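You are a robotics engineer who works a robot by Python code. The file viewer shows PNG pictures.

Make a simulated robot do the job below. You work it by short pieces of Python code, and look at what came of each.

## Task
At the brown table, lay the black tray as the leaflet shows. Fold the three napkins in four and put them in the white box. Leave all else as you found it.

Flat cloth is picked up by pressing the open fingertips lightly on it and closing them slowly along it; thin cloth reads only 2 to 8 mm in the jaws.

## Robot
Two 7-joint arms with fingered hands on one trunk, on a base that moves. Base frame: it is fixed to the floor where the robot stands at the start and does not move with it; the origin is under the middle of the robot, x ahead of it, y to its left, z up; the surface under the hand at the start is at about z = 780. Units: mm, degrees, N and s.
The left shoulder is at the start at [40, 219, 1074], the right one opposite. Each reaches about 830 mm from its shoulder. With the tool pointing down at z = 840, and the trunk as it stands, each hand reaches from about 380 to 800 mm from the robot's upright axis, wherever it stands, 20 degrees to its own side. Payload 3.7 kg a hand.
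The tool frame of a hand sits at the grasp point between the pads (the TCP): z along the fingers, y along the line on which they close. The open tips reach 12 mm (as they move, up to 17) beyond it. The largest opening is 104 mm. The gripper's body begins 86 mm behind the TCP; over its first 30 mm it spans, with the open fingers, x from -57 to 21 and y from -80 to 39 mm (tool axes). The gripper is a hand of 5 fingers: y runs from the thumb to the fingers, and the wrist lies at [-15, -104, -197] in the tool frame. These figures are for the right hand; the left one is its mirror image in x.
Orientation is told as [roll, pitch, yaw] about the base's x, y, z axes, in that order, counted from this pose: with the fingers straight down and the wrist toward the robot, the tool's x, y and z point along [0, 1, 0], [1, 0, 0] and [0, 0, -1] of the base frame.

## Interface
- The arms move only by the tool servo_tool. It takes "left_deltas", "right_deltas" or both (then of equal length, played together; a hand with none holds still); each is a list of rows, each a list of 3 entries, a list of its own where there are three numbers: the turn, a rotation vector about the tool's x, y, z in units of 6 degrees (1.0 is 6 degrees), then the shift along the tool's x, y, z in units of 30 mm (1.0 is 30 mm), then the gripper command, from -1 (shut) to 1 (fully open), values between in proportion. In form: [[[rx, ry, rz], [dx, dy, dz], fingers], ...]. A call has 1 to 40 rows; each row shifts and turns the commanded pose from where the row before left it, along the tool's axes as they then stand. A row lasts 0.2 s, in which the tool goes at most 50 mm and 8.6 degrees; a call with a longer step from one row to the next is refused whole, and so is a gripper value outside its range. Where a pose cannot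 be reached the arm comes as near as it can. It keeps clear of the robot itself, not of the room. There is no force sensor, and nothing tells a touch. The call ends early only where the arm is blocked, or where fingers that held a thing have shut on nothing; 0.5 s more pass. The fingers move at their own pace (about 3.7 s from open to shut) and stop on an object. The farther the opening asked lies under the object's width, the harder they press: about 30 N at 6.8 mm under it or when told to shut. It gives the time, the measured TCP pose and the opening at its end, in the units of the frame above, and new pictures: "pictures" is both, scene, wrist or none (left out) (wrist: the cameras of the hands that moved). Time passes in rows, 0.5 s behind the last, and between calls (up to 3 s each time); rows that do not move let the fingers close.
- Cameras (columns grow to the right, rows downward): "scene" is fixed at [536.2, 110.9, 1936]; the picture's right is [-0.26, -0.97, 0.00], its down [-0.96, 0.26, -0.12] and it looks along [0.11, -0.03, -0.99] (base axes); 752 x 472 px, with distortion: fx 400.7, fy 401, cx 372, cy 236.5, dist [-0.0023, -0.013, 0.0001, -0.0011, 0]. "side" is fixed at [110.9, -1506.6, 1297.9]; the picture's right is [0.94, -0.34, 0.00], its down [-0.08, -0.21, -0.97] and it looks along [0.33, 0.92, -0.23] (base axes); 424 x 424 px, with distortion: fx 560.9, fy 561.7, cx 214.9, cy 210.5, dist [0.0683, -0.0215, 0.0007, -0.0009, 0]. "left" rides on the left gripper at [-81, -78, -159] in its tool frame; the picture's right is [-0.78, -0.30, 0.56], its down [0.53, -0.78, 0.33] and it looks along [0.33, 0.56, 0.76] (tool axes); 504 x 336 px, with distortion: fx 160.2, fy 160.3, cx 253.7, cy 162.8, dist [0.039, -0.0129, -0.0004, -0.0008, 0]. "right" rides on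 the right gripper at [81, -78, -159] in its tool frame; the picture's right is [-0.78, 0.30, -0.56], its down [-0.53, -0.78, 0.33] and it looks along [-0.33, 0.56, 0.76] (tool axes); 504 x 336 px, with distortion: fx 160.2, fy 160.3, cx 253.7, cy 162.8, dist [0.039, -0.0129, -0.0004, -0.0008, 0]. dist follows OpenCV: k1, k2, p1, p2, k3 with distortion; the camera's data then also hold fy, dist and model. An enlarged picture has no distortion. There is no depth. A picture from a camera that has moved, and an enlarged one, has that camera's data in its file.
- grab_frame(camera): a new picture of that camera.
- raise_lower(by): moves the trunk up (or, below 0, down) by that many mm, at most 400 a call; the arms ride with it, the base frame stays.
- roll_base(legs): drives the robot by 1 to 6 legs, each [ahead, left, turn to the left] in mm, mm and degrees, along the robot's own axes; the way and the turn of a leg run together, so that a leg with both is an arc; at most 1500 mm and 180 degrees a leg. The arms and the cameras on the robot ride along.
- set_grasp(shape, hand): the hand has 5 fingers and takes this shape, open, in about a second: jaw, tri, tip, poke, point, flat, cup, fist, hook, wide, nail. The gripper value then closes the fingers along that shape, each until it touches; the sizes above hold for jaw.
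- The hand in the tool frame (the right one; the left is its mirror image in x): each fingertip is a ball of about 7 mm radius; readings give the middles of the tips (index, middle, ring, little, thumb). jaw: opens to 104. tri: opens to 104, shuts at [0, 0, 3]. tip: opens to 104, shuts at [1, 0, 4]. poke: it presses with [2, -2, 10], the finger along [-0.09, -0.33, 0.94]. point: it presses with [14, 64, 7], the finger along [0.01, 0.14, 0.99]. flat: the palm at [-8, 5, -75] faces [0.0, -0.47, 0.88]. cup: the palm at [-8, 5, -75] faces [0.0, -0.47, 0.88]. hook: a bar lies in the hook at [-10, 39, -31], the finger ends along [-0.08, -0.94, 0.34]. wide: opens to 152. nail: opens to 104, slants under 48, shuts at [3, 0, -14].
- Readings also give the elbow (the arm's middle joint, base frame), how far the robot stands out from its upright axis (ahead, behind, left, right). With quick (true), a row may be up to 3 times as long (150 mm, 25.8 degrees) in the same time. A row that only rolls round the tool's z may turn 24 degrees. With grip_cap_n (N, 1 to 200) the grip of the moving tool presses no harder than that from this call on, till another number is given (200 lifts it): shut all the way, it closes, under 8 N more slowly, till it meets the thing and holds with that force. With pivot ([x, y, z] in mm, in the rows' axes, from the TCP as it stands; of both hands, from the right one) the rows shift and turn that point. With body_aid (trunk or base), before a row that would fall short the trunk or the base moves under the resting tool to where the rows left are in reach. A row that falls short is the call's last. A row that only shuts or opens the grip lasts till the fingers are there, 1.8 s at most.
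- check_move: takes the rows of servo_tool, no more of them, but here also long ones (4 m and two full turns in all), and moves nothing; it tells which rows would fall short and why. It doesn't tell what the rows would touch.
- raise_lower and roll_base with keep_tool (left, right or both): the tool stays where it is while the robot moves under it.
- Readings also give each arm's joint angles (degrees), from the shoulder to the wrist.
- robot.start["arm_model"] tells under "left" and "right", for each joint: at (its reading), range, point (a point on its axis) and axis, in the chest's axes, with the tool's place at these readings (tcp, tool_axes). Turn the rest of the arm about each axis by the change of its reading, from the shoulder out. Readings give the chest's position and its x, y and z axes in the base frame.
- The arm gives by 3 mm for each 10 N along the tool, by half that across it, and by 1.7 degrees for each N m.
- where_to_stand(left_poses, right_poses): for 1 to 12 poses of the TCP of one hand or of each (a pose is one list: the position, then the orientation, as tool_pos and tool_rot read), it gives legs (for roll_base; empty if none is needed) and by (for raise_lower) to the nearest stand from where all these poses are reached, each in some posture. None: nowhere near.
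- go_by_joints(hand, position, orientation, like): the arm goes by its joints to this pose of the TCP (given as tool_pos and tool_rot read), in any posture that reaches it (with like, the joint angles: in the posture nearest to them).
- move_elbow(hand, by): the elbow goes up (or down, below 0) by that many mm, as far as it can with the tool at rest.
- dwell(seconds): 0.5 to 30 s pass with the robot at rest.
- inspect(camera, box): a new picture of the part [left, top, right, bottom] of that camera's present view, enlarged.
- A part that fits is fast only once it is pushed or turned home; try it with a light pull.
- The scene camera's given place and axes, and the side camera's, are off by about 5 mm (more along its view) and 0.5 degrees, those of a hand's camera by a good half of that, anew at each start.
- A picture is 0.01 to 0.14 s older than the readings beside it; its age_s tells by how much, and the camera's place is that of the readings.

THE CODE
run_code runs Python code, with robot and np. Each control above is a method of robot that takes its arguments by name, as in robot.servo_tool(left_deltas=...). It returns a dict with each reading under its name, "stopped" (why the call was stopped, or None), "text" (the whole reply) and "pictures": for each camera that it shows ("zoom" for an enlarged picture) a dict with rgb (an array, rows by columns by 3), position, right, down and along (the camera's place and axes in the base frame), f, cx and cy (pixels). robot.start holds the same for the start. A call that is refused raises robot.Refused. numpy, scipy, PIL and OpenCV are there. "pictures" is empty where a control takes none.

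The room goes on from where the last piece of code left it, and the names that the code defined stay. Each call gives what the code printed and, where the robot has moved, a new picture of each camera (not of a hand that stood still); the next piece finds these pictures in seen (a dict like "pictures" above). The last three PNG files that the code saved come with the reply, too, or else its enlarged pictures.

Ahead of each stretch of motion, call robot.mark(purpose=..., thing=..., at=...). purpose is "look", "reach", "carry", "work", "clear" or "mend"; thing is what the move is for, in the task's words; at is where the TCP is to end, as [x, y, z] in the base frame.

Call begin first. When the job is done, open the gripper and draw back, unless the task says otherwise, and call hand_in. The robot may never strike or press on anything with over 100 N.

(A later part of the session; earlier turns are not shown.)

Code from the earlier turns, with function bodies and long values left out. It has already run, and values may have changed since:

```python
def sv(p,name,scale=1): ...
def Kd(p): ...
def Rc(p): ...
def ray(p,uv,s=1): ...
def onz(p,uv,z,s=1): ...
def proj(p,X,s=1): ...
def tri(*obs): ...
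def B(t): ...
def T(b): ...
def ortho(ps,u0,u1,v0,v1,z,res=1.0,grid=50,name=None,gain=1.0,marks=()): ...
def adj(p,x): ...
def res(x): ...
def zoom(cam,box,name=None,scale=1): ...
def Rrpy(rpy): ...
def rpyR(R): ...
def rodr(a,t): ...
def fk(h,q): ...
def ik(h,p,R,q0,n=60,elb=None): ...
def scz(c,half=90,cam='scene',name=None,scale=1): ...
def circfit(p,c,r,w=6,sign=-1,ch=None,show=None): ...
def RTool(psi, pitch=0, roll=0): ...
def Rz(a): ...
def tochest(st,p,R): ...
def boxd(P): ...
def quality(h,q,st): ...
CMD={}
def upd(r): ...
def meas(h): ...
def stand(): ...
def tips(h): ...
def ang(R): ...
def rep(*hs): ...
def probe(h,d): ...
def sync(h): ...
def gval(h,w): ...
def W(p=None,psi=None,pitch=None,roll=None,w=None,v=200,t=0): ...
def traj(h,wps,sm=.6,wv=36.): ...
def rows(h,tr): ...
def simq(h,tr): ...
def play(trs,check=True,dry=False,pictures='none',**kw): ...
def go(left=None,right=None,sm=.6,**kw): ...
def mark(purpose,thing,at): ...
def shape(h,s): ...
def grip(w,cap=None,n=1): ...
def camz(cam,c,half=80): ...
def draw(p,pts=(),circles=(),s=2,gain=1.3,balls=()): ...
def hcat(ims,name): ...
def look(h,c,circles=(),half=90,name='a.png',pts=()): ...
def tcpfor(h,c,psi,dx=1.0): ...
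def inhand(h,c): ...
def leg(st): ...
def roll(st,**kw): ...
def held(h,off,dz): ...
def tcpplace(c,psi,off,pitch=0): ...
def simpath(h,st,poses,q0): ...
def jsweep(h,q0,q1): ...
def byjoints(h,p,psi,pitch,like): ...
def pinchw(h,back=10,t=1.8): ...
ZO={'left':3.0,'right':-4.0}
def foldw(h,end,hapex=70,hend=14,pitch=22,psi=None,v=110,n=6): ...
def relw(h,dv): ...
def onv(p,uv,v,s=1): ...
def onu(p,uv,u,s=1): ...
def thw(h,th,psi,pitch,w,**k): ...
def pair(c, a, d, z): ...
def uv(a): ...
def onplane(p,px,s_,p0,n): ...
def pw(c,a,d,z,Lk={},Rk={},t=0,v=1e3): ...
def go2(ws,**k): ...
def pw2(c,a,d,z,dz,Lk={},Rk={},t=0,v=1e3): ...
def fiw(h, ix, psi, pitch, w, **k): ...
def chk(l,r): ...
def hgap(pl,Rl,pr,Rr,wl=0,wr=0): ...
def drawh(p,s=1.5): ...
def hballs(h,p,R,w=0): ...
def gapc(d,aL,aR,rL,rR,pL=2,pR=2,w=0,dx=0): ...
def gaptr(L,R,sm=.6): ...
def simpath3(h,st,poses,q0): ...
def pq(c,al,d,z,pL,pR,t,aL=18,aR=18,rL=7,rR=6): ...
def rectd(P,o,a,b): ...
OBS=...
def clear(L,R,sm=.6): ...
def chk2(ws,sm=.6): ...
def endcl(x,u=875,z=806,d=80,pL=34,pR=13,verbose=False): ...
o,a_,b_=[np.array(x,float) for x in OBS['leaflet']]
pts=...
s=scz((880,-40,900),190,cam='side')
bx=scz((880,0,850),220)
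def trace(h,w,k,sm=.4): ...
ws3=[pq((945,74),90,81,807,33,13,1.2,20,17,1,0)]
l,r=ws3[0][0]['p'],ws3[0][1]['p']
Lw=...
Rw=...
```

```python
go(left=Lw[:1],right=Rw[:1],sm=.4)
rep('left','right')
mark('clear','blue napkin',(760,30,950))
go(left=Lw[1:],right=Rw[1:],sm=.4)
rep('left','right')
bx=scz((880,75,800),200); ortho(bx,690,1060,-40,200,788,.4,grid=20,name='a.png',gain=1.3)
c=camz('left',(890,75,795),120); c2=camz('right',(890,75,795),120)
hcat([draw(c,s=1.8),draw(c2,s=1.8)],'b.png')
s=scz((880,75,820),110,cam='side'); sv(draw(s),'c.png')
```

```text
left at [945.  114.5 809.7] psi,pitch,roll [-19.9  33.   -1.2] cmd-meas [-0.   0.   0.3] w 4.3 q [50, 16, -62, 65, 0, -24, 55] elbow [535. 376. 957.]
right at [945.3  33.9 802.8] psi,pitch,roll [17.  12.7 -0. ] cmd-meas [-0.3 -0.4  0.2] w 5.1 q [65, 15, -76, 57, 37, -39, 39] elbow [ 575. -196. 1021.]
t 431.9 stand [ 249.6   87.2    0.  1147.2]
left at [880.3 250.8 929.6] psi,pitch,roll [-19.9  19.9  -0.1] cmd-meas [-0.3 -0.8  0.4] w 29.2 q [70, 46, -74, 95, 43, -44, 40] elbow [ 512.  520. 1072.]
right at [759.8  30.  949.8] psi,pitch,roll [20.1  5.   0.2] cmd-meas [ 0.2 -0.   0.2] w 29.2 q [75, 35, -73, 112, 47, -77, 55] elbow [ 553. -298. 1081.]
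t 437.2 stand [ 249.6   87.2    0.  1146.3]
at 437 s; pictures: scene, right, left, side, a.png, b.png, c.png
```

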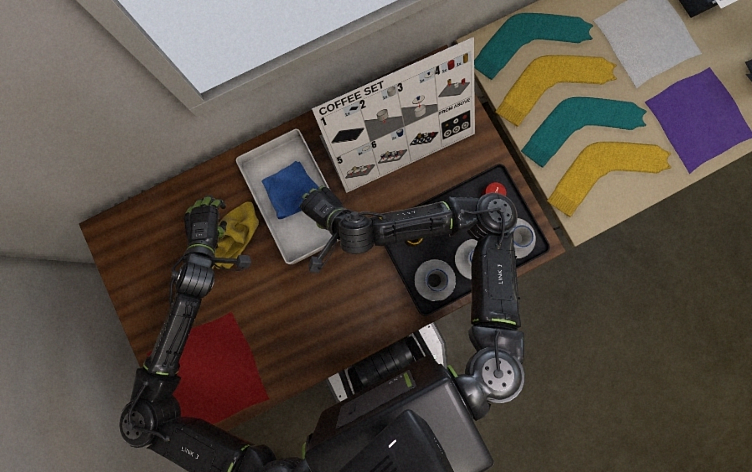

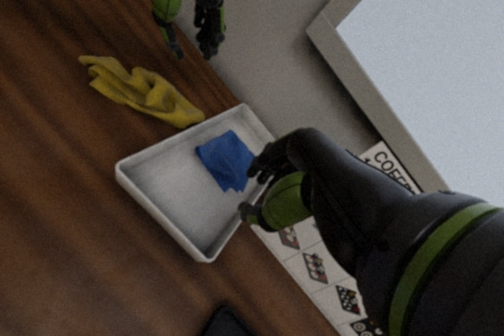

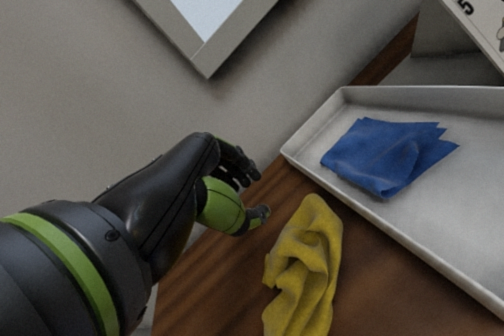

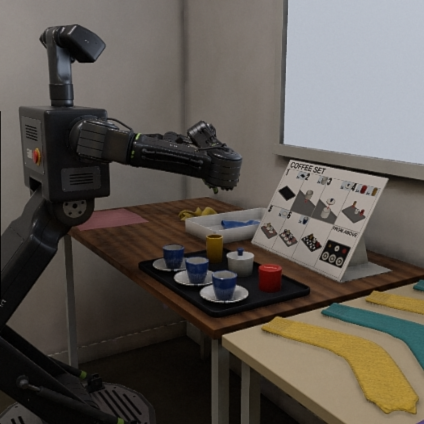

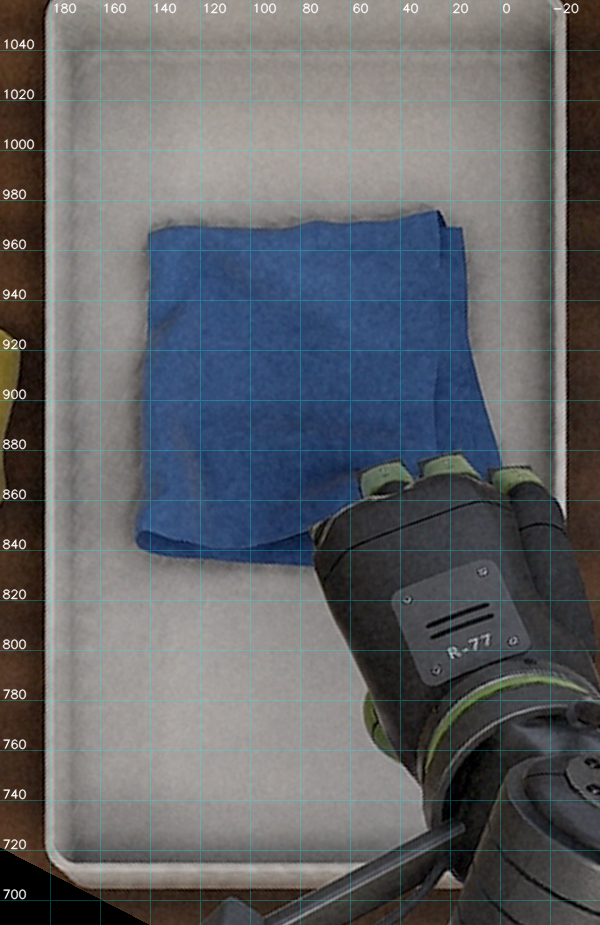

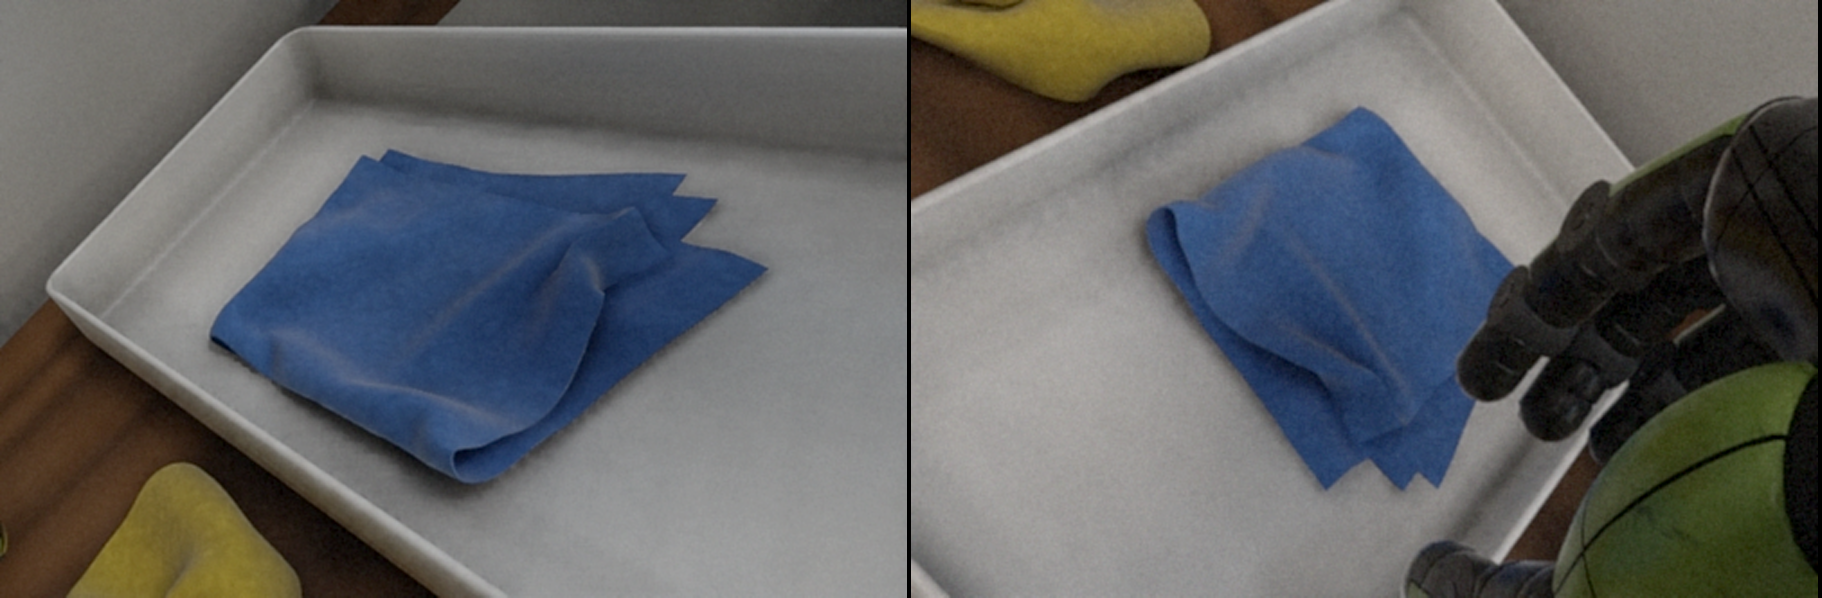

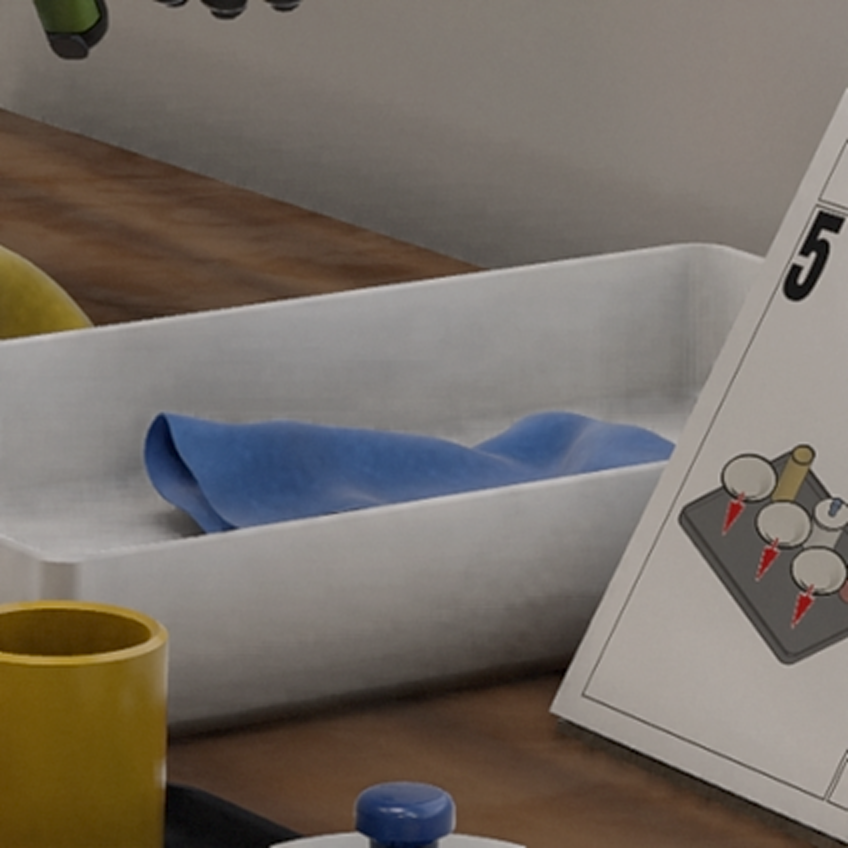

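```python
for a_,b_ in [((685,175),(1439,487)),((717,199),(1406,490)),((768,268),(1327,489)),((672,258),(1360,446)),((460,455),(1165,212))]:
    X,e=tri((c,a_,1.8),(c2,(b_[0]-911,b_[1]),1.8)); print(T(X).round(),e)
y1=camz('left',(850,290,800),110); y2=camz('right',(850,290,800),130); y3=scz((850,290,800),110); y4=scz((850,290,800),80,cam='side')
hcat([draw(y1,s=1.8),draw(y2,s=1.8)],'a.png'); hcat([draw(y3,s=1.4),draw(y4,s=1.7)],'b.png')
```

```text
[862.   0. 793.] [2.5, 2.5]
[848.  10. 795.] [2.2, 2.2]
[824.  31. 794.] [2.2, 2.2]
[847.  34. 792.] [1.4, 1.4]
[836. 140. 817.] [2.5, 2.5]
at 437 s; pictures: a.png, b.png
```

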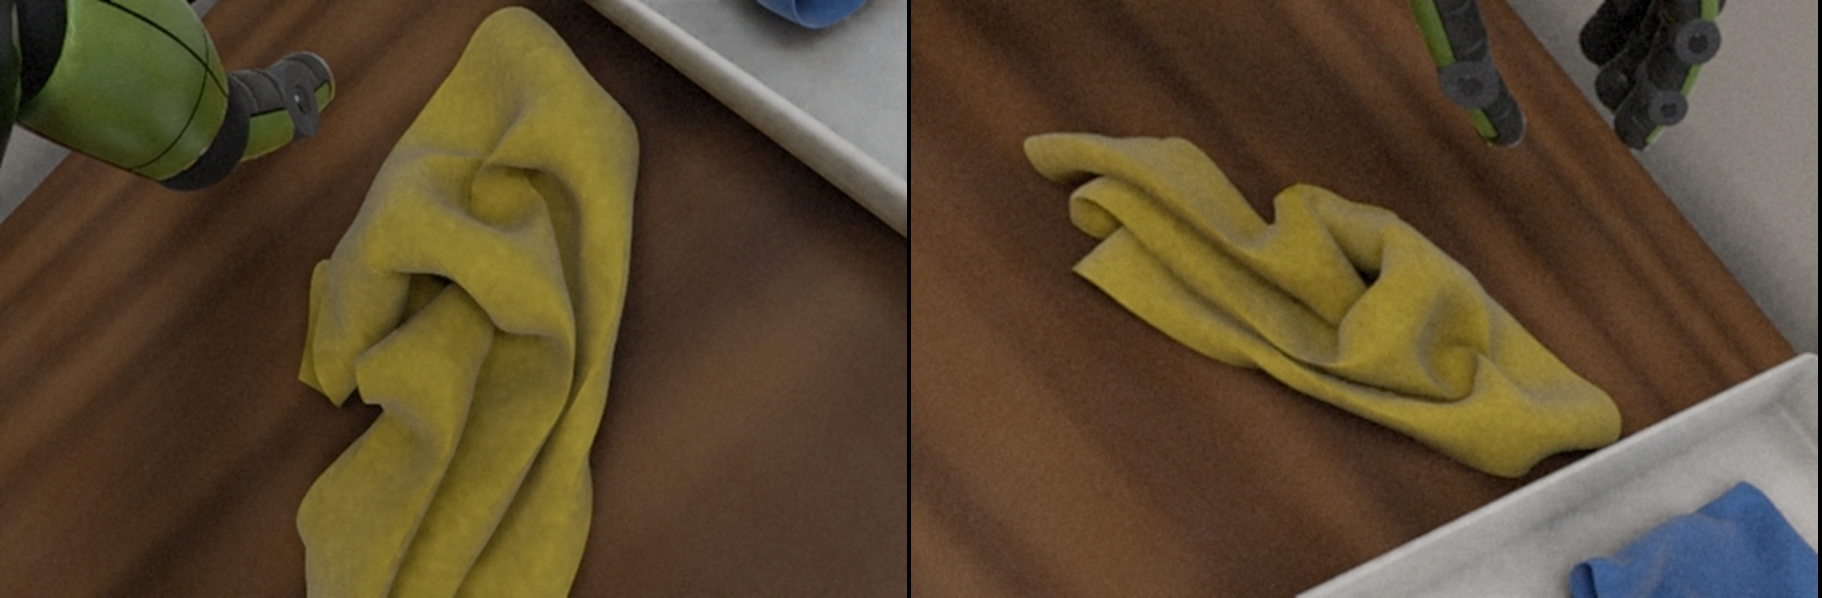

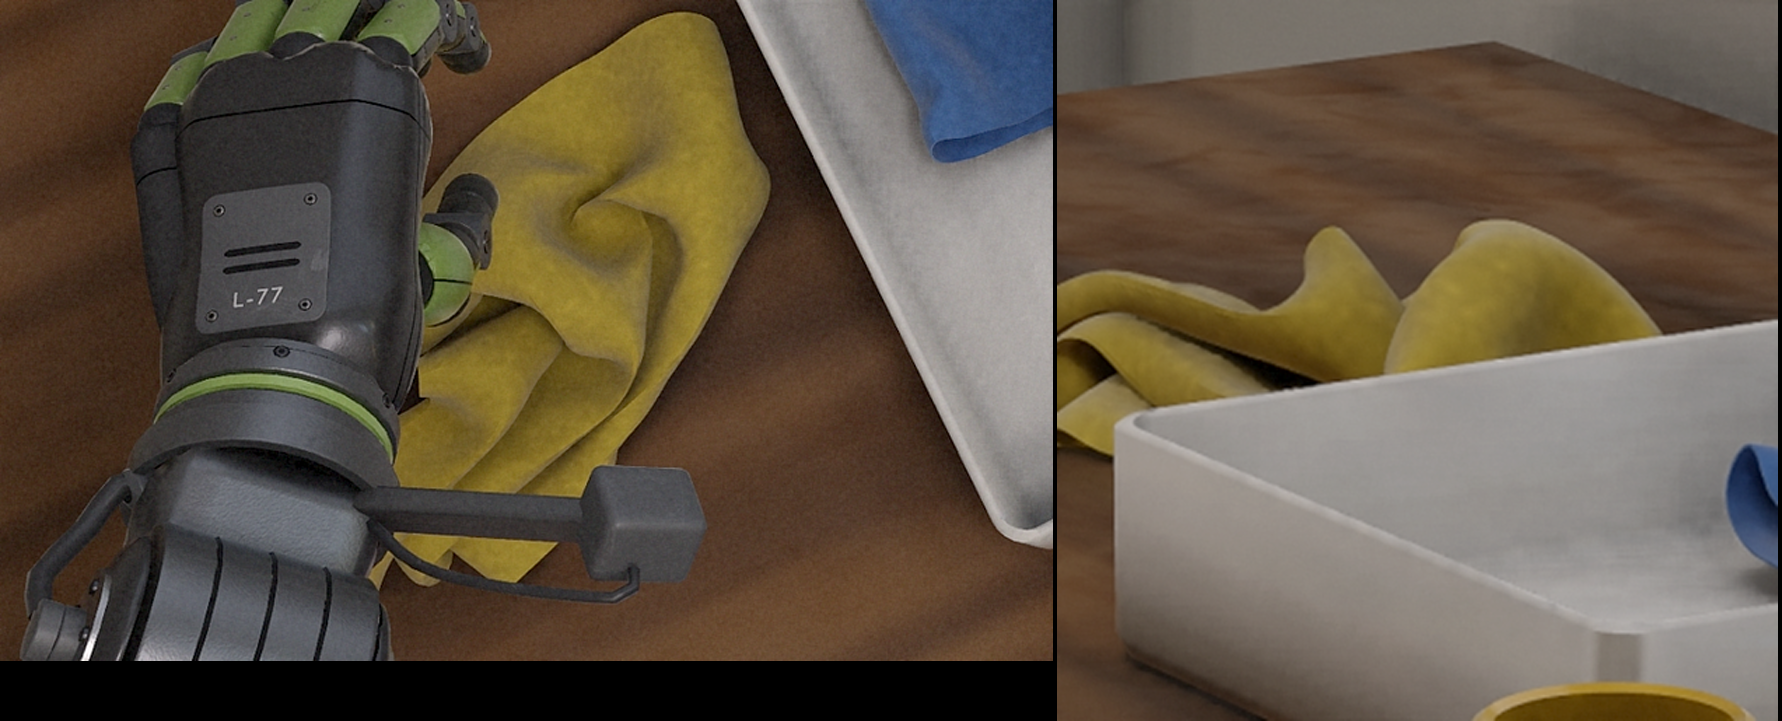

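```python
th=np.array([866,15,790.])
Rw=[thw('right',th+[-10,8,90],28,3,28,v=150),thw('right',th+[0,0,24],28,3,28,v=80)]
print(clear(None,Rw+[thw('right',th,28,3,28),thw('right',th,19,3,48)]))
mark('work','blue napkin, square it up',(886,26,793))
go(right=Rw,sm=.4)
rep('right'); tp=tips('right'); print(np.round(tp,1))
c2=camz('right',(880,25,790),80); c=camz('left',(880,25,790),80)
ortho(c2,810,960,-20,110,787,.2,grid=10,name='a.png',gain=1.4,marks=[(t[0],t[1]) for t in tp])
hcat([draw(c,s=1.8),draw(c2,s=1.8,pts=[(t[0],t[1],787) for t in tp])],'b.png')
```

```text
{'r:leaflet': 31, 'r:boxR': 10}
right at [885.7  25.8 817.8] psi,pitch,roll [28.   3.1 -0.2] cmd-meas [-0.4 -0.6  0.3] w 27.8 q [67, 22, -76, 70, 53, -49, 23] elbow [ 569. -236. 1035.]
t 439.8 stand [ 249.6   87.2    0.  1148. ]
[[901.1  40.6 814.7]
 [909.2  26.1 814.7]
 [917.7  11.4 817.5]
 [926.   -0.8 831.6]
 [865.9  15.8 814. ]]
at 440 s; pictures: scene, right, side, a.png, b.png
```

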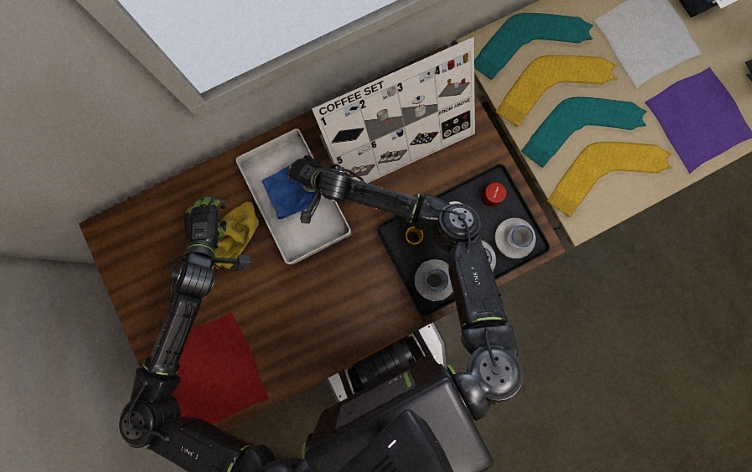

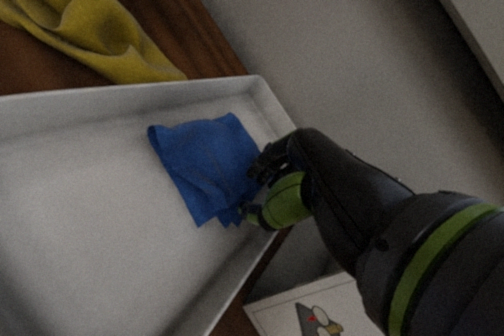

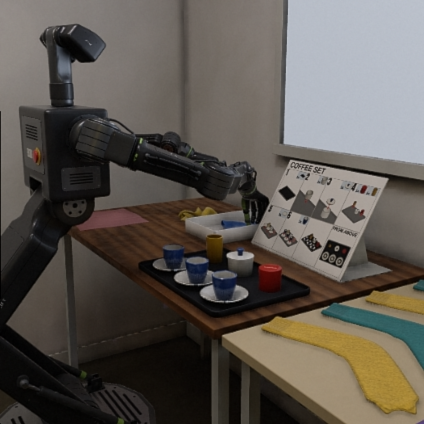

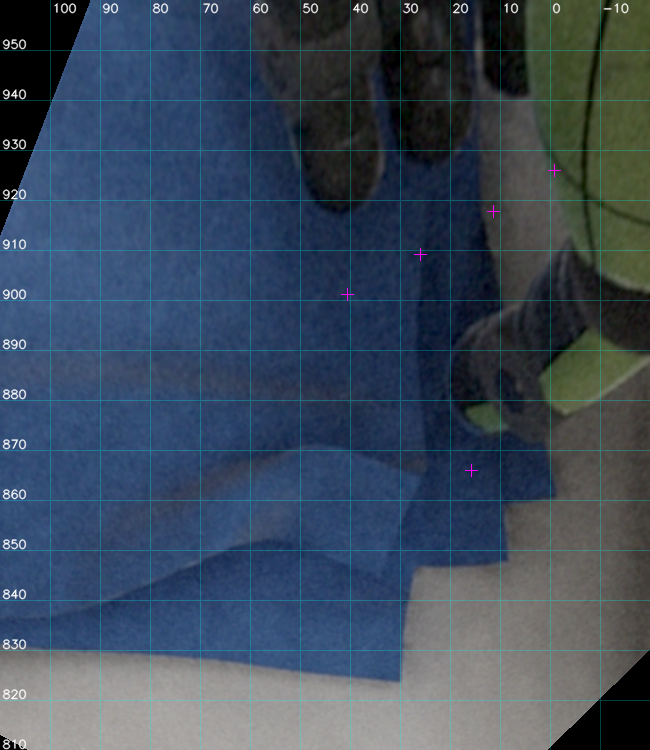

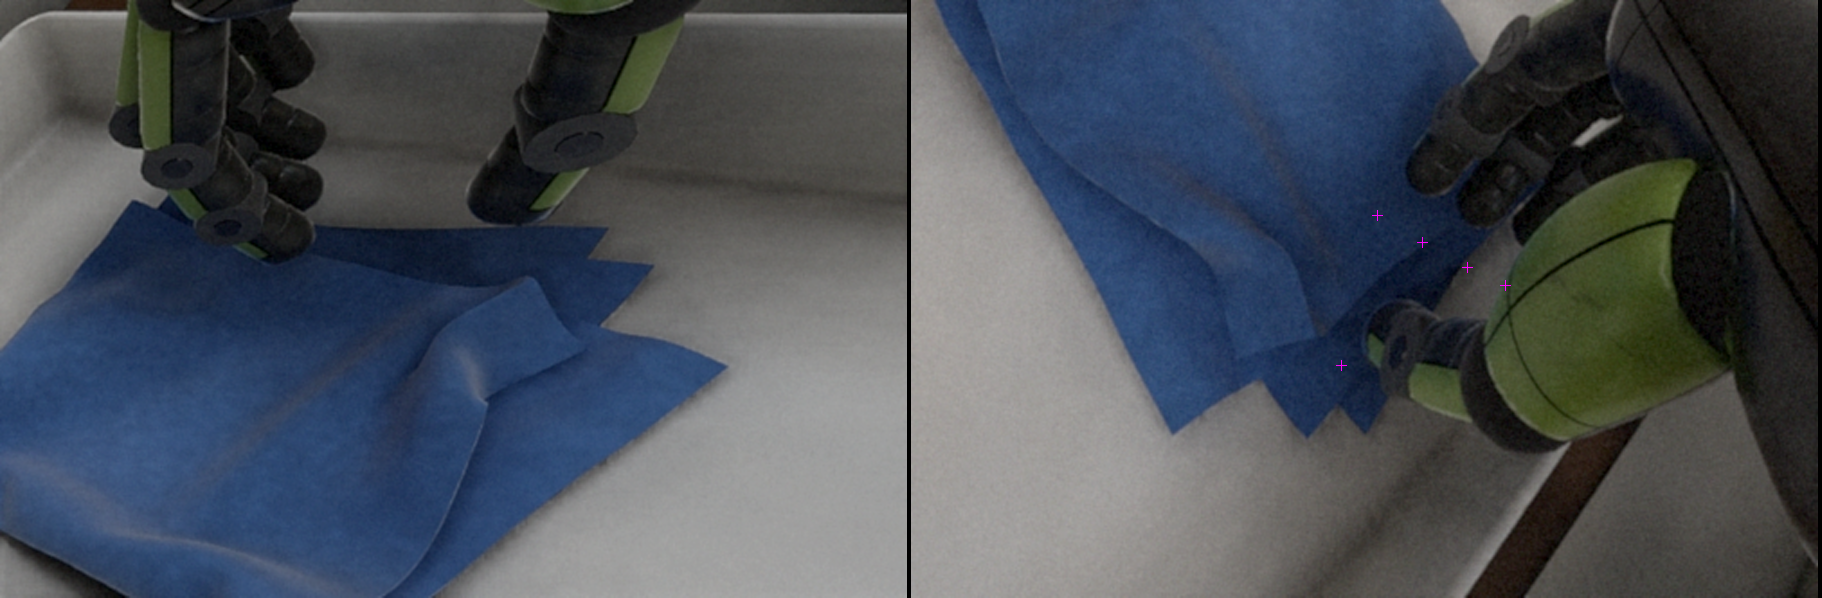

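```python
th=np.array([866,14,790.])
go(right=[thw('right',th+[0,0,6],28,2.5,28,v=45),thw('right',th,28,2.5,28,v=15),W(t=.2)],sm=.2)
rep('right'); tp=tips('right'); print(np.round(tp,1))
c2=camz('right',(880,25,790),80); c=camz('left',(880,25,790),80)
hcat([draw(c,s=1.8),draw(c2,s=1.8)],'b.png')
```

```text
right at [885.5  25.1 794. ] psi,pitch,roll [28.   2.2 -0.1] cmd-meas [-0.2 -0.9 -0. ] w 27.8 q [65, 21, -76, 66, 53, -47, 22] elbow [ 567. -229. 1025.]
t 441.5 stand [ 249.6   87.2    0.  1148. ]
[[900.9  39.9 790.6]
 [909.   25.4 790.5]
 [917.6  10.7 793.3]
 [926.   -1.4 807.4]
 [865.7  15.1 790.5]]
at 442 s; pictures: scene, right, side, b.png
```

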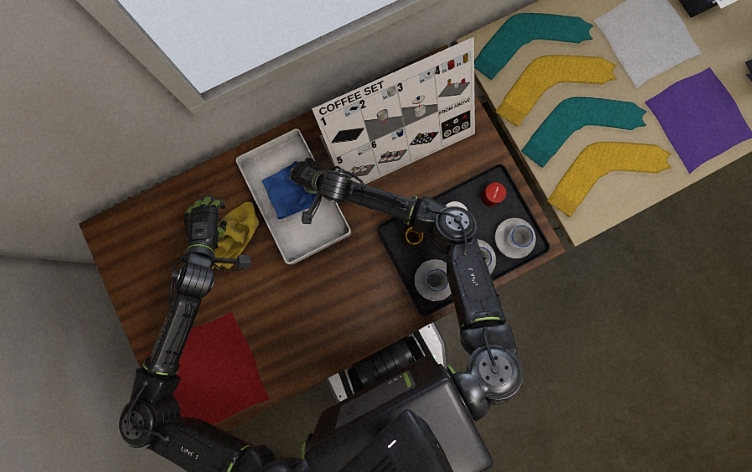

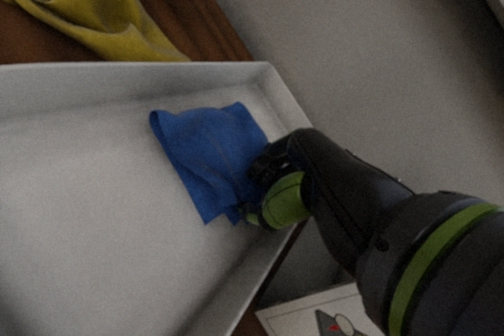

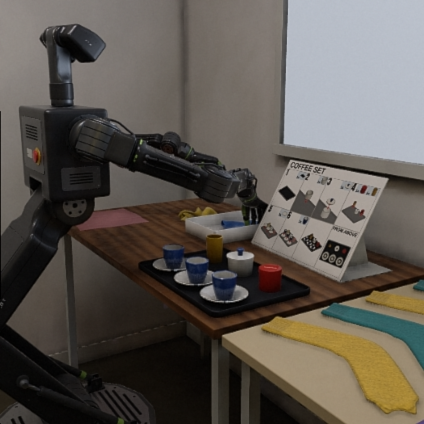

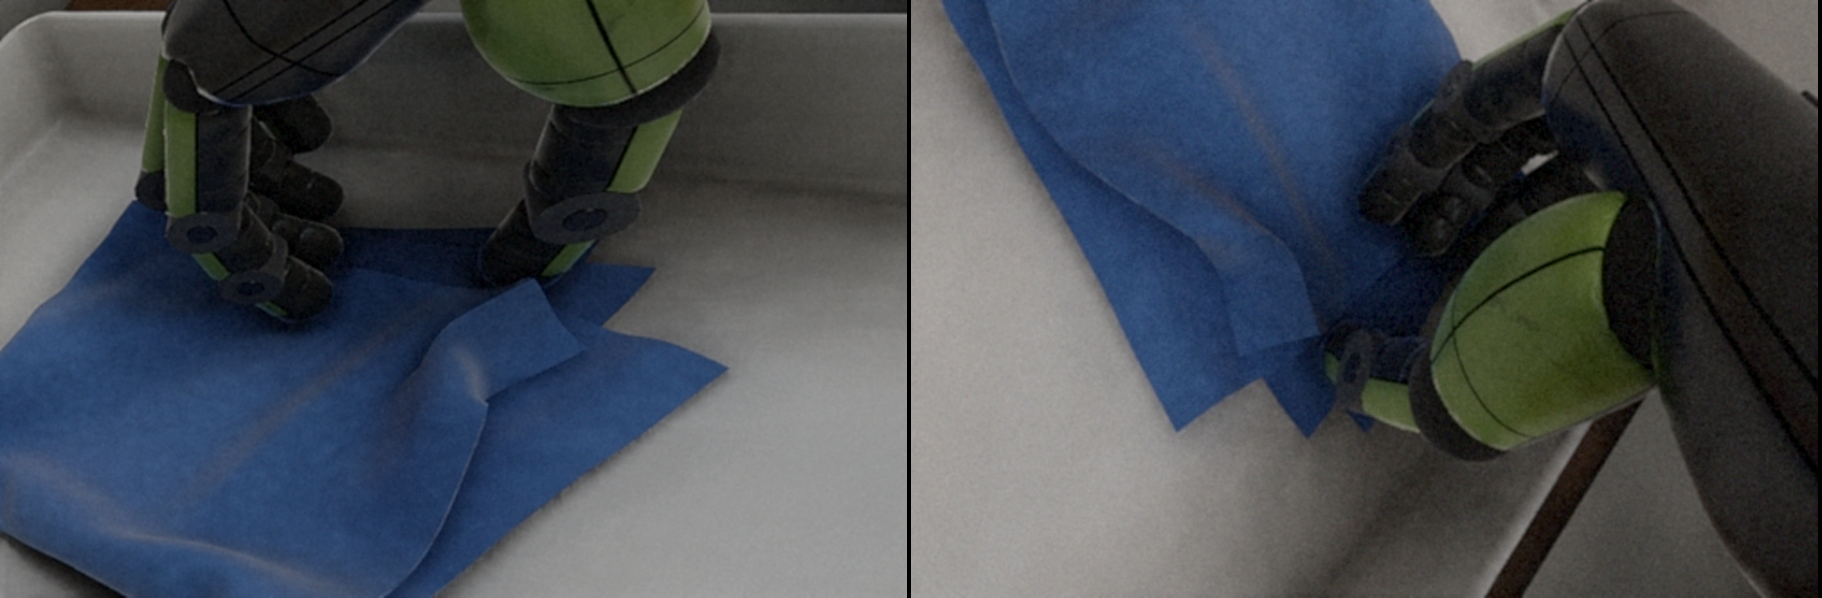

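```python
th=np.array([866,14,787.8])
go(right=[thw('right',th,28,2.5,28,t=.4),W(t=.2)],sm=.2)
rep('right'); print(np.round(tips('right'),1))
go(right=[thw('right',th,18,1.7,47,t=1.6),W(t=.2)],sm=.2,grip_cap_n=40)
rep('right'); print(np.round(tips('right'),1))
c2=camz('right',(880,25,790),80); c=camz('left',(880,25,790),80)
hcat([draw(c,s=1.8),draw(c2,s=1.8)],'b.png')
ortho(c2,810,960,-20,110,787,.2,grid=10,name='a.png',gain=1.4)
```

```text
right at [885.5  25.  793.5] psi,pitch,roll [28.   2.2 -0.1] cmd-meas [-0.2 -0.8 -1.7] w 28.9 q [65, 21, -76, 66, 53, -47, 22] elbow [ 568. -228. 1025.]
t 442.4 stand [ 249.6   87.2    0.  1148. ]
[[900.9  39.8 790.1]
 [909.   25.3 790. ]
 [917.6  10.6 792.8]
 [926.   -1.5 806.9]
 [865.7  15.  790. ]]
right at [896.2  23.8 793.2] psi,pitch,roll [18.2  1.4 -0. ] cmd-meas [-0.3 -0.1 -1.5] w 48.9 q [65, 18, -76, 64, 46, -51, 34] elbow [ 572. -214. 1024.]
t 444.9 stand [ 249.6   87.2    0.  1148. ]
[[922.7  38.8 789.6]
 [930.4  22.8 789.4]
 [935.    6.8 792.8]
 [940.4  -6.2 805.9]
 [863.8  13.5 789.6]]
at 445 s; pictures: scene, right, side, b.png, a.png
```

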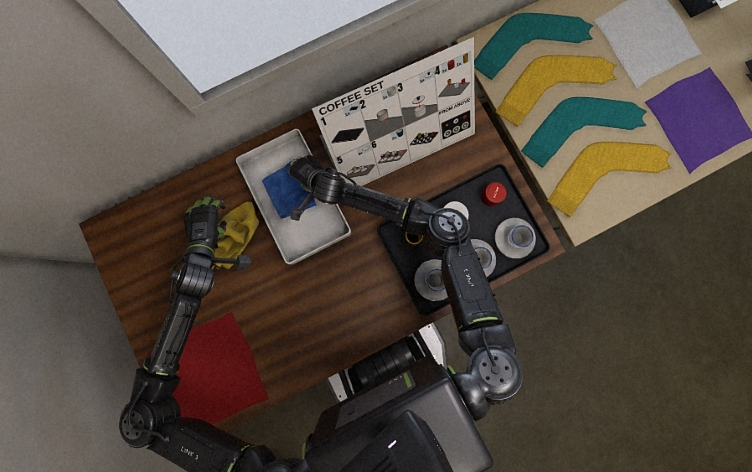

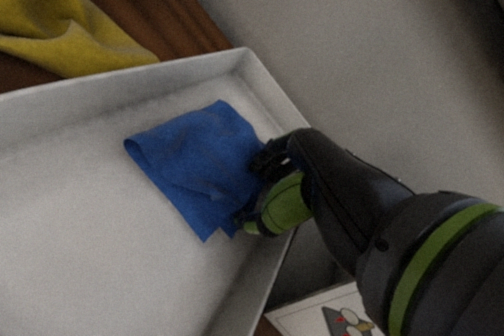

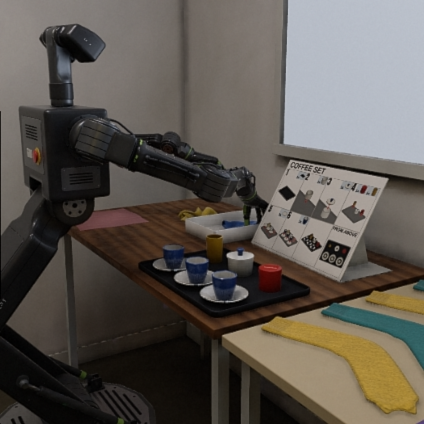

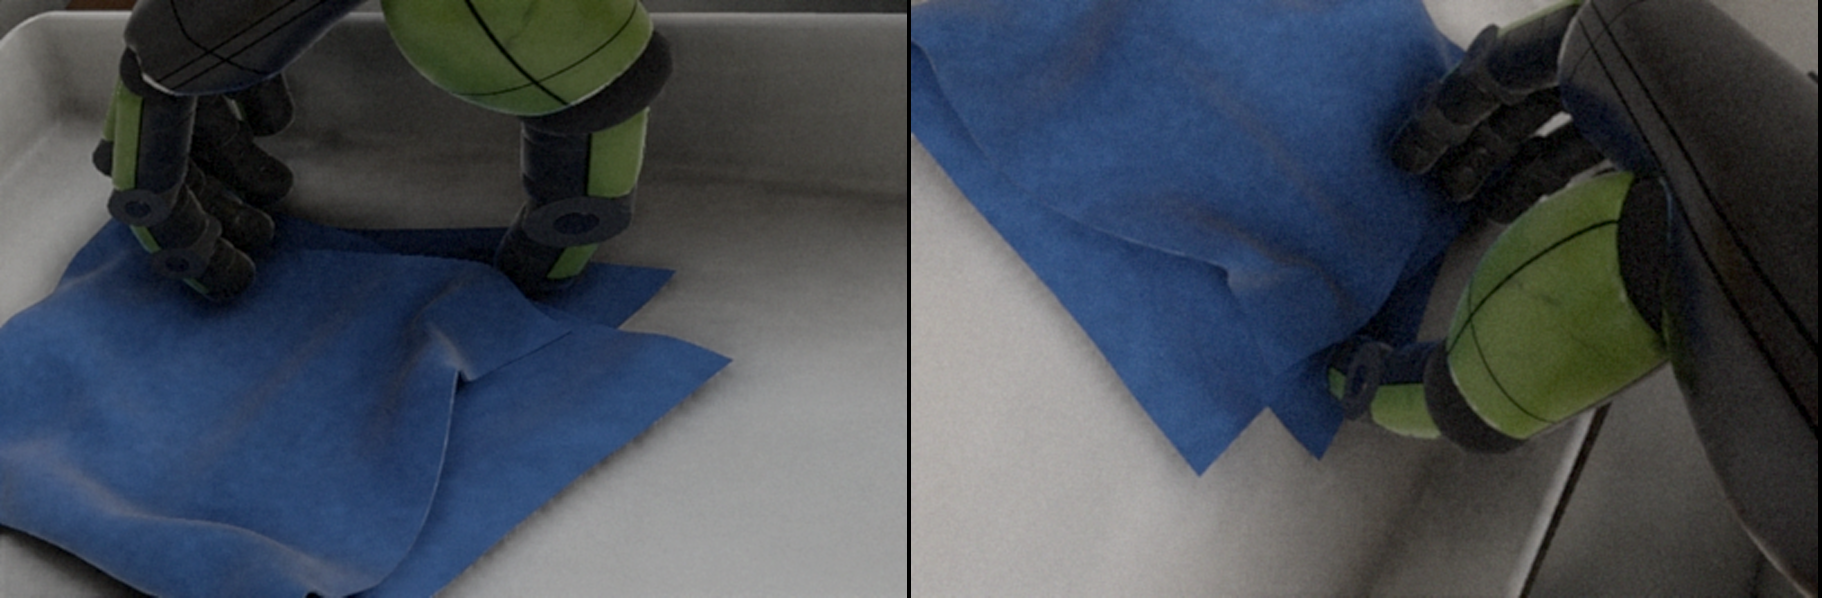

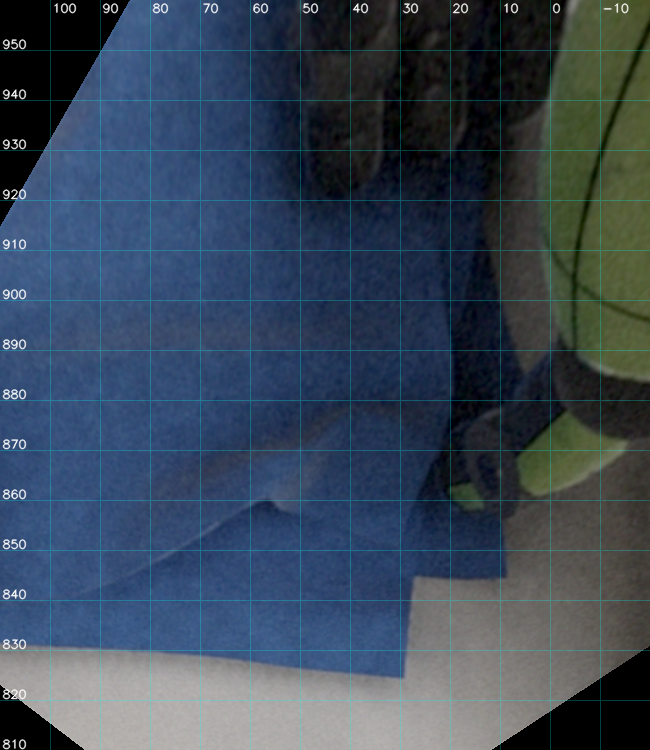

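```python
for st in [(120,320,8,1147),(110,310,15,1147),(130,300,10,1100)]:
    print(st)
    Lp=[(655,510,795,-82,0,0),(655,500,925,-82,0,0),(652,225,805,-82,-10,0),(535,322,795,-15,0,0),(535,322,930,-20,10,-5)]
    Rp=[(420,517,788,88,0,0),(420,507,918,88,0,0),(418,228,798,88,10,0),(535,238,788,15,0,0),(535,238,923,22,-10,5)]
    for o in simpath3('left',st,Lp,[80,40,-85,90,90,-60,-10]): print('  L',o)
    for o in simpath3('right',st,Rp,[70,30,-75,100,80,-60,-10]): print('  R',o)
```

```text
(120, 320, 8, 1147)
  L ([69, 27, -79, 57, 109, -65, -71], [50, 140], [380, 704, 1045], 0.2)
  L ([80, 30, -77, 67, 110, -73, -59], [42, 148], [386, 721, 1106], 0.0)
  L ([75, -17, -89, 32, 97, -61, -47], [6, 77], [428, 471, 1070], 0.2)
  L ([73, 16, -103, 108, 31, -72, 83], [36, 122], [411, 649, 1053], 0.1)
  L ([84, 24, -93, 123, 37, -72, 81], [21, 139], [405, 692, 1115], 0.0)
  R ([59, 8, -89, 100, 51, -56, 14], [31, 101], [463, 120, 986], 0.0)
  R ([72, 8, -79, 110, 64, -68, 19], [31, 113], [492, 122, 1052], 0.0)
  R ([52, 70, -88, 130, 81, -29, -32], [14, 102], [328, -169, 1069], 0.2)
  R ([38, 47, -67, 127, 19, -79, 66], [17, 170], [367, -88, 970], 0.2)
  R ([57, 47, -54, 128, 58, -92, 56], [16, 174], [415, -85, 1032], 0.0)
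(110, 310, 15, 1147)
  L ([71, 11, -78, 37, 110, -71, -81], [34, 114], [369, 649, 1049], 0.2)
  L ([82, 16, -77, 50, 111, -78, -67], [37, 127], [371, 676, 1110], 0.0)
  L ([72, -20, -84, 32, 91, -59, -49], [3, 73], [397, 480, 1079], 23.4)
  L ([69, 11, -97, 102, 32, -69, 72], [34, 111], [364, 645, 1032], 0.1)
  L ([79, 18, -88, 117, 39, -69, 71], [27, 129], [361, 687, 1089], 0.0)
  R ([59, 14, -87, 102, 49, -56, 18], [37, 112], [479, 122, 987], 0.0)
  R ([72, 14, -78, 112, 62, -69, 22], [32, 123], [507, 125, 1053], 0.0)
  R ([49, 77, -89, 132, 76, -24, -26], [12, 99], [351, -169, 1087], 0.3)
  R ([36, 53, -67, 129, 18, -79, 72], [15, 182], [392, -94, 986], 0.2)
  R ([56, 55, -53, 131, 59, -90, 60], [13, 188], [430, -94, 1047], 0.0)
(130, 300, 10, 1100)
  L ([73, 29, -78, 62, 110, -69, -68], [46, 145], [377, 704, 1020], 0.1)
  L ([85, 30, -76, 67, 112, -78, -58], [37, 149], [384, 711, 1081], 0.0)
  L ([80, -11, -89, 45, 98, -63, -40], [12, 86], [442, 493, 1046], 0.2)
  L ([80, 18, -102, 115, 38, -73, 83], [29, 129], [414, 652, 1044], 0.1)
  L ([91, 26, -90, 126, 46, -71, 79], [18, 143], [398, 692, 1107], 0.0)
  R ([64, 6, -87, 103, 53, -61, 20], [29, 103], [491, 125, 964], 0.0)
  R ([77, 6, -76, 109, 68, -72, 23], [29, 111], [514, 132, 1035], 0.0)
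  R ([52, 72, -81, 138, 75, -35, -18], [6, 80], [349, -186, 1031], 0.2)
  R ([46, 46, -69, 133, 24, -89, 71], [11, 170], [413, -93, 942], 0.4)
  R ([64, 45, -53, 130, 64, -99, 62], [14, 172], [458, -82, 1008], 0.0)
at 445 s; pictures: none, as the robot has not moved
```

```python
for st in [(100,280,5,1147),(105,270,0,1147),(95,285,0,1120)]:
    print(st)
    Lp=[(655,510,795,-82,0,0),(655,500,925,-82,0,0),(652,240,805,-82,-5,0),(535,338,795,-15,0,0),(535,338,930,-20,10,-5)]
    Rp=[(420,517,788,88,0,0),(420,507,918,88,0,0),(418,243,798,88,10,0),(535,254,788,15,0,0),(535,254,923,22,-10,5)]
    for o in simpath3('left',st,Lp,[80,40,-85,90,90,-60,-10]): print('  L',o)
    for o in simpath3('right',st,Rp,[70,30,-75,100,80,-60,-10]): print('  R',o)
```

```text
(100, 280, 5, 1147)
  L ([69, 30, -77, 50, 112, -69, -78], [46, 145], [372, 666, 1050], 0.1)
  L ([80, 35, -76, 61, 112, -77, -65], [38, 155], [374, 687, 1108], 0.0)
  L ([74, 0, -86, 45, 100, -58, -49], [23, 98], [425, 504, 1060], 0.1)
  L ([69, 29, -97, 112, 30, -69, 75], [32, 143], [372, 661, 1043], 0.2)
  L ([79, 38, -88, 126, 39, -67, 72], [18, 160], [360, 703, 1101], 0.0)
  R ([61, -2, -89, 86, 57, -53, 7], [21, 85], [431, 119, 994], 0.0)
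  R ([73, -1, -80, 96, 67, -66, 12], [22, 98], [458, 115, 1058], 0.0)
  R ([53, 55, -85, 124, 74, -36, -21], [20, 116], [340, -169, 1029], 0.2)
  R ([41, 31, -67, 116, 18, -83, 61], [28, 138], [361, -68, 941], 0.1)
  R ([57, 29, -54, 117, 50, -98, 53], [17, 143], [415, -56, 1002], 0.0)
(105, 270, 0, 1147)
  L ([67, 41, -77, 59, 113, -66, -76], [49, 163], [376, 682, 1053], 0.0)
  L ([79, 45, -76, 69, 113, -75, -63], [40, 171], [377, 699, 1109], 0.0)
  L ([73, 11, -87, 58, 97, -56, -42], [34, 115], [446, 529, 1059], 0.1)
  L ([65, 37, -93, 118, 28, -71, 76], [26, 155], [382, 664, 1036], 0.1)
  L ([76, 47, -84, 132, 38, -70, 72], [12, 172], [369, 704, 1093], 0.0)
  R ([61, -9, -90, 81, 59, -53, 3], [14, 74], [414, 119, 996], 0.1)
  R ([73, -8, -80, 91, 68, -65, 9], [15, 88], [442, 114, 1060], 0.0)
  R ([54, 47, -85, 121, 74, -39, -22], [23, 124], [333, -169, 1014], 0.2)
  R ([43, 24, -69, 112, 18, -83, 59], [32, 123], [351, -63, 934], 0.1)
  R ([58, 21, -56, 113, 48, -99, 50], [16, 128], [405, -50, 997], 0.0)
(95, 285, 0, 1120)
  L ([70, 40, -77, 60, 112, -68, -73], [47, 161], [375, 691, 1037], 0.0)
  L ([82, 42, -75, 67, 113, -77, -61], [38, 167], [379, 702, 1093], 0.0)
  L ([76, 8, -86, 55, 99, -58, -42], [31, 112], [442, 527, 1047], 0.1)
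  L ([72, 35, -96, 117, 33, -72, 78], [27, 153], [392, 666, 1035], 0.2)
  L ([83, 43, -86, 129, 43, -71, 74], [15, 168], [376, 705, 1093], 0.0)
  R ([64, -6, -88, 85, 62, -55, 3], [17, 82], [415, 119, 983], 0.0)
  R ([76, -6, -78, 93, 72, -67, 8], [17, 93], [439, 116, 1049], 0.0)
  R ([55, 50, -80, 122, 80, -43, -25], [22, 133], [316, -165, 996], 0.1)
  R ([48, 27, -69, 114, 23, -84, 59], [30, 132], [354, -63, 930], 0.1)
  R ([63, 24, -56, 112, 54, -98, 50], [17, 136], [404, -50, 997], 0.0)
at 445 s; pictures: none, as the robot has not moved
```

```python
def back(p,psi,stn):  # where a pose at the new stand is now
    st=stand(); q=Rz(st[2])@(Rz(stn[2]).T@(np.array(p,float)-[stn[0],stn[1],0]))+[st[0],st[1],0]; return q,psi-stn[2]+st[2]
SR=(100,280,5)
pL_,sL=back((655,510,880),-84,SR); pR_,sR=back((420,517,875),88,SR); print(pL_,sL,pR_,sR)
p=CMD['right'][0]
Rw=[W(p+[0,0,25],v=50),W(p+[-10,20,90],v=110),W((700,130,920),psi=50,pitch=0,w=34,v=200),W(pR_,psi=sR,v=180)]
Lw=[W(t=1.0),W((850,290,920),psi=-60,pitch=5,t=1.5),W(pL_,psi=sL,pitch=0,w=34,t=1.2)]
print(gaptr(Lw,Rw),clear(Lw,Rw)); go(left=Lw,right=Rw,dry=True)
mark('reach','red napkin',(420,517,790))
go(left=Lw,right=Rw)
bx=scz((880,75,800),200); ortho(bx,690,1060,-40,200,788,.5,grid=20,name='a.png',gain=1.3)
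rd=scz((535,510,781),200); ortho(rd,380,700,350,680,781,.4,grid=20,name='b.png',gain=1.3)
```

```text
[822.5 268.  880. ] -89.0 [589.  295.4 875. ] 83.0
('gap', 97.2, (0, 61), 'row', 17, 'of', 22) {'r:leaflet': 30, 'r:boxR': 7}
left 22 rows; sim (array([ 76.,  33., -75.,  57., 112., -76., -72.]), array([  39.3,  152.4, 1073.4]), np.float64(0.1))
right 22 rows; sim (array([ 69.,  -2., -84.,  93.,  63., -61.,  11.]), array([  20.8,   93.6, 1023.6]), np.float64(0.2))
every row is in reach
left
at 451 s; pictures: scene, right, left, side, a.png, b.png
```

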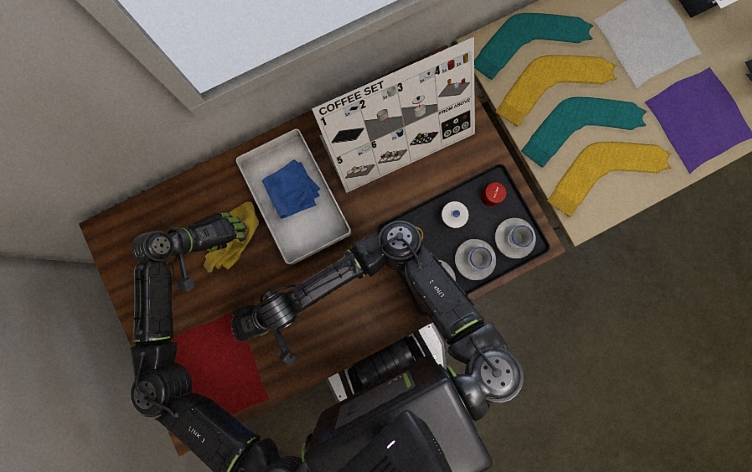

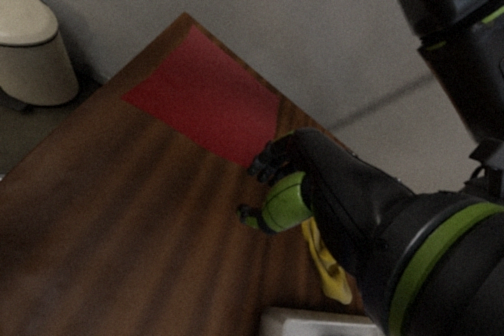

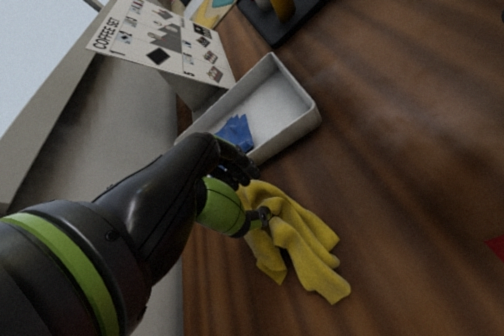

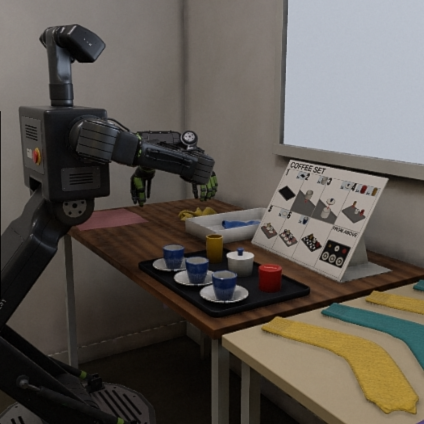

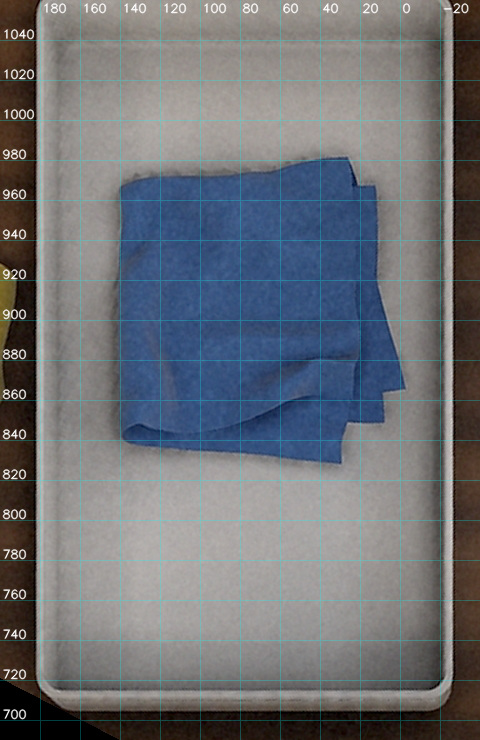

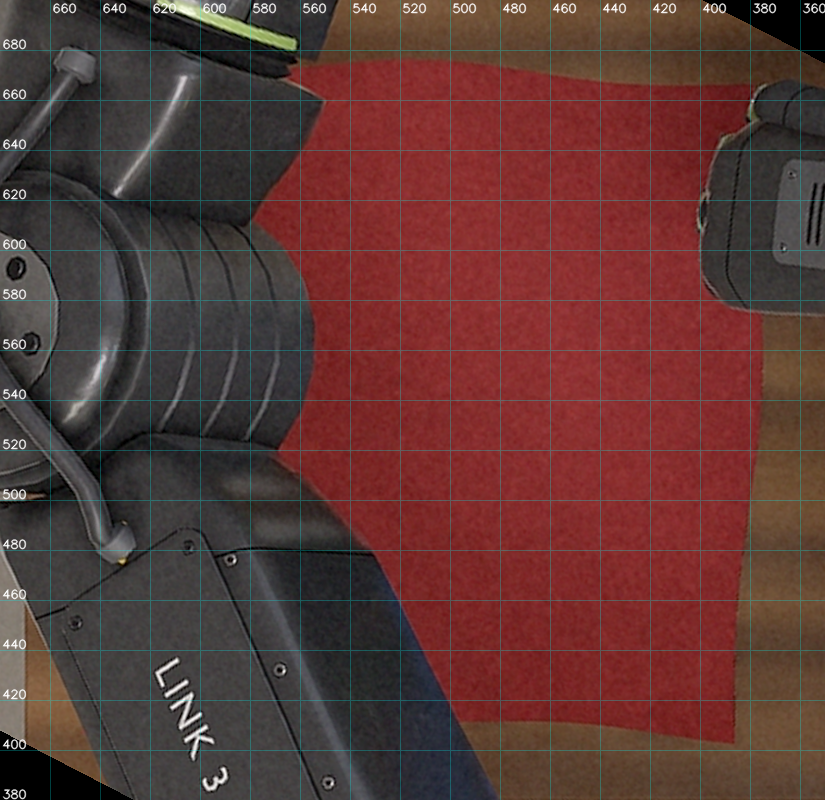

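```python
import inspect as _i
rep('left','right')
p=robot.grab_frame(camera='scene')['pictures']['scene']
ortho(p,350,1100,-100,700,782,1.0,grid=50,name='a.png')
```

```text
left at [823.3 268.4 879.4] psi,pitch,roll [-88.8   0.1   0.2] cmd-meas [-0.8 -0.4  0.6] w 33.2 q [75, 34, -74, 59, 110, -76, -70] elbow [ 556.  468. 1083.]
right at [588.6 295.1 875. ] psi,pitch,roll [82.8 -0.1 -0. ] cmd-meas [0.4 0.4 0. ] w 36.5 q [72, -2, -86, 94, 64, -60, 14] elbow [ 592. -105. 1051.]
t 450.5 stand [ 249.6   87.2    0.  1147. ]
at 451 s; pictures: a.png
```

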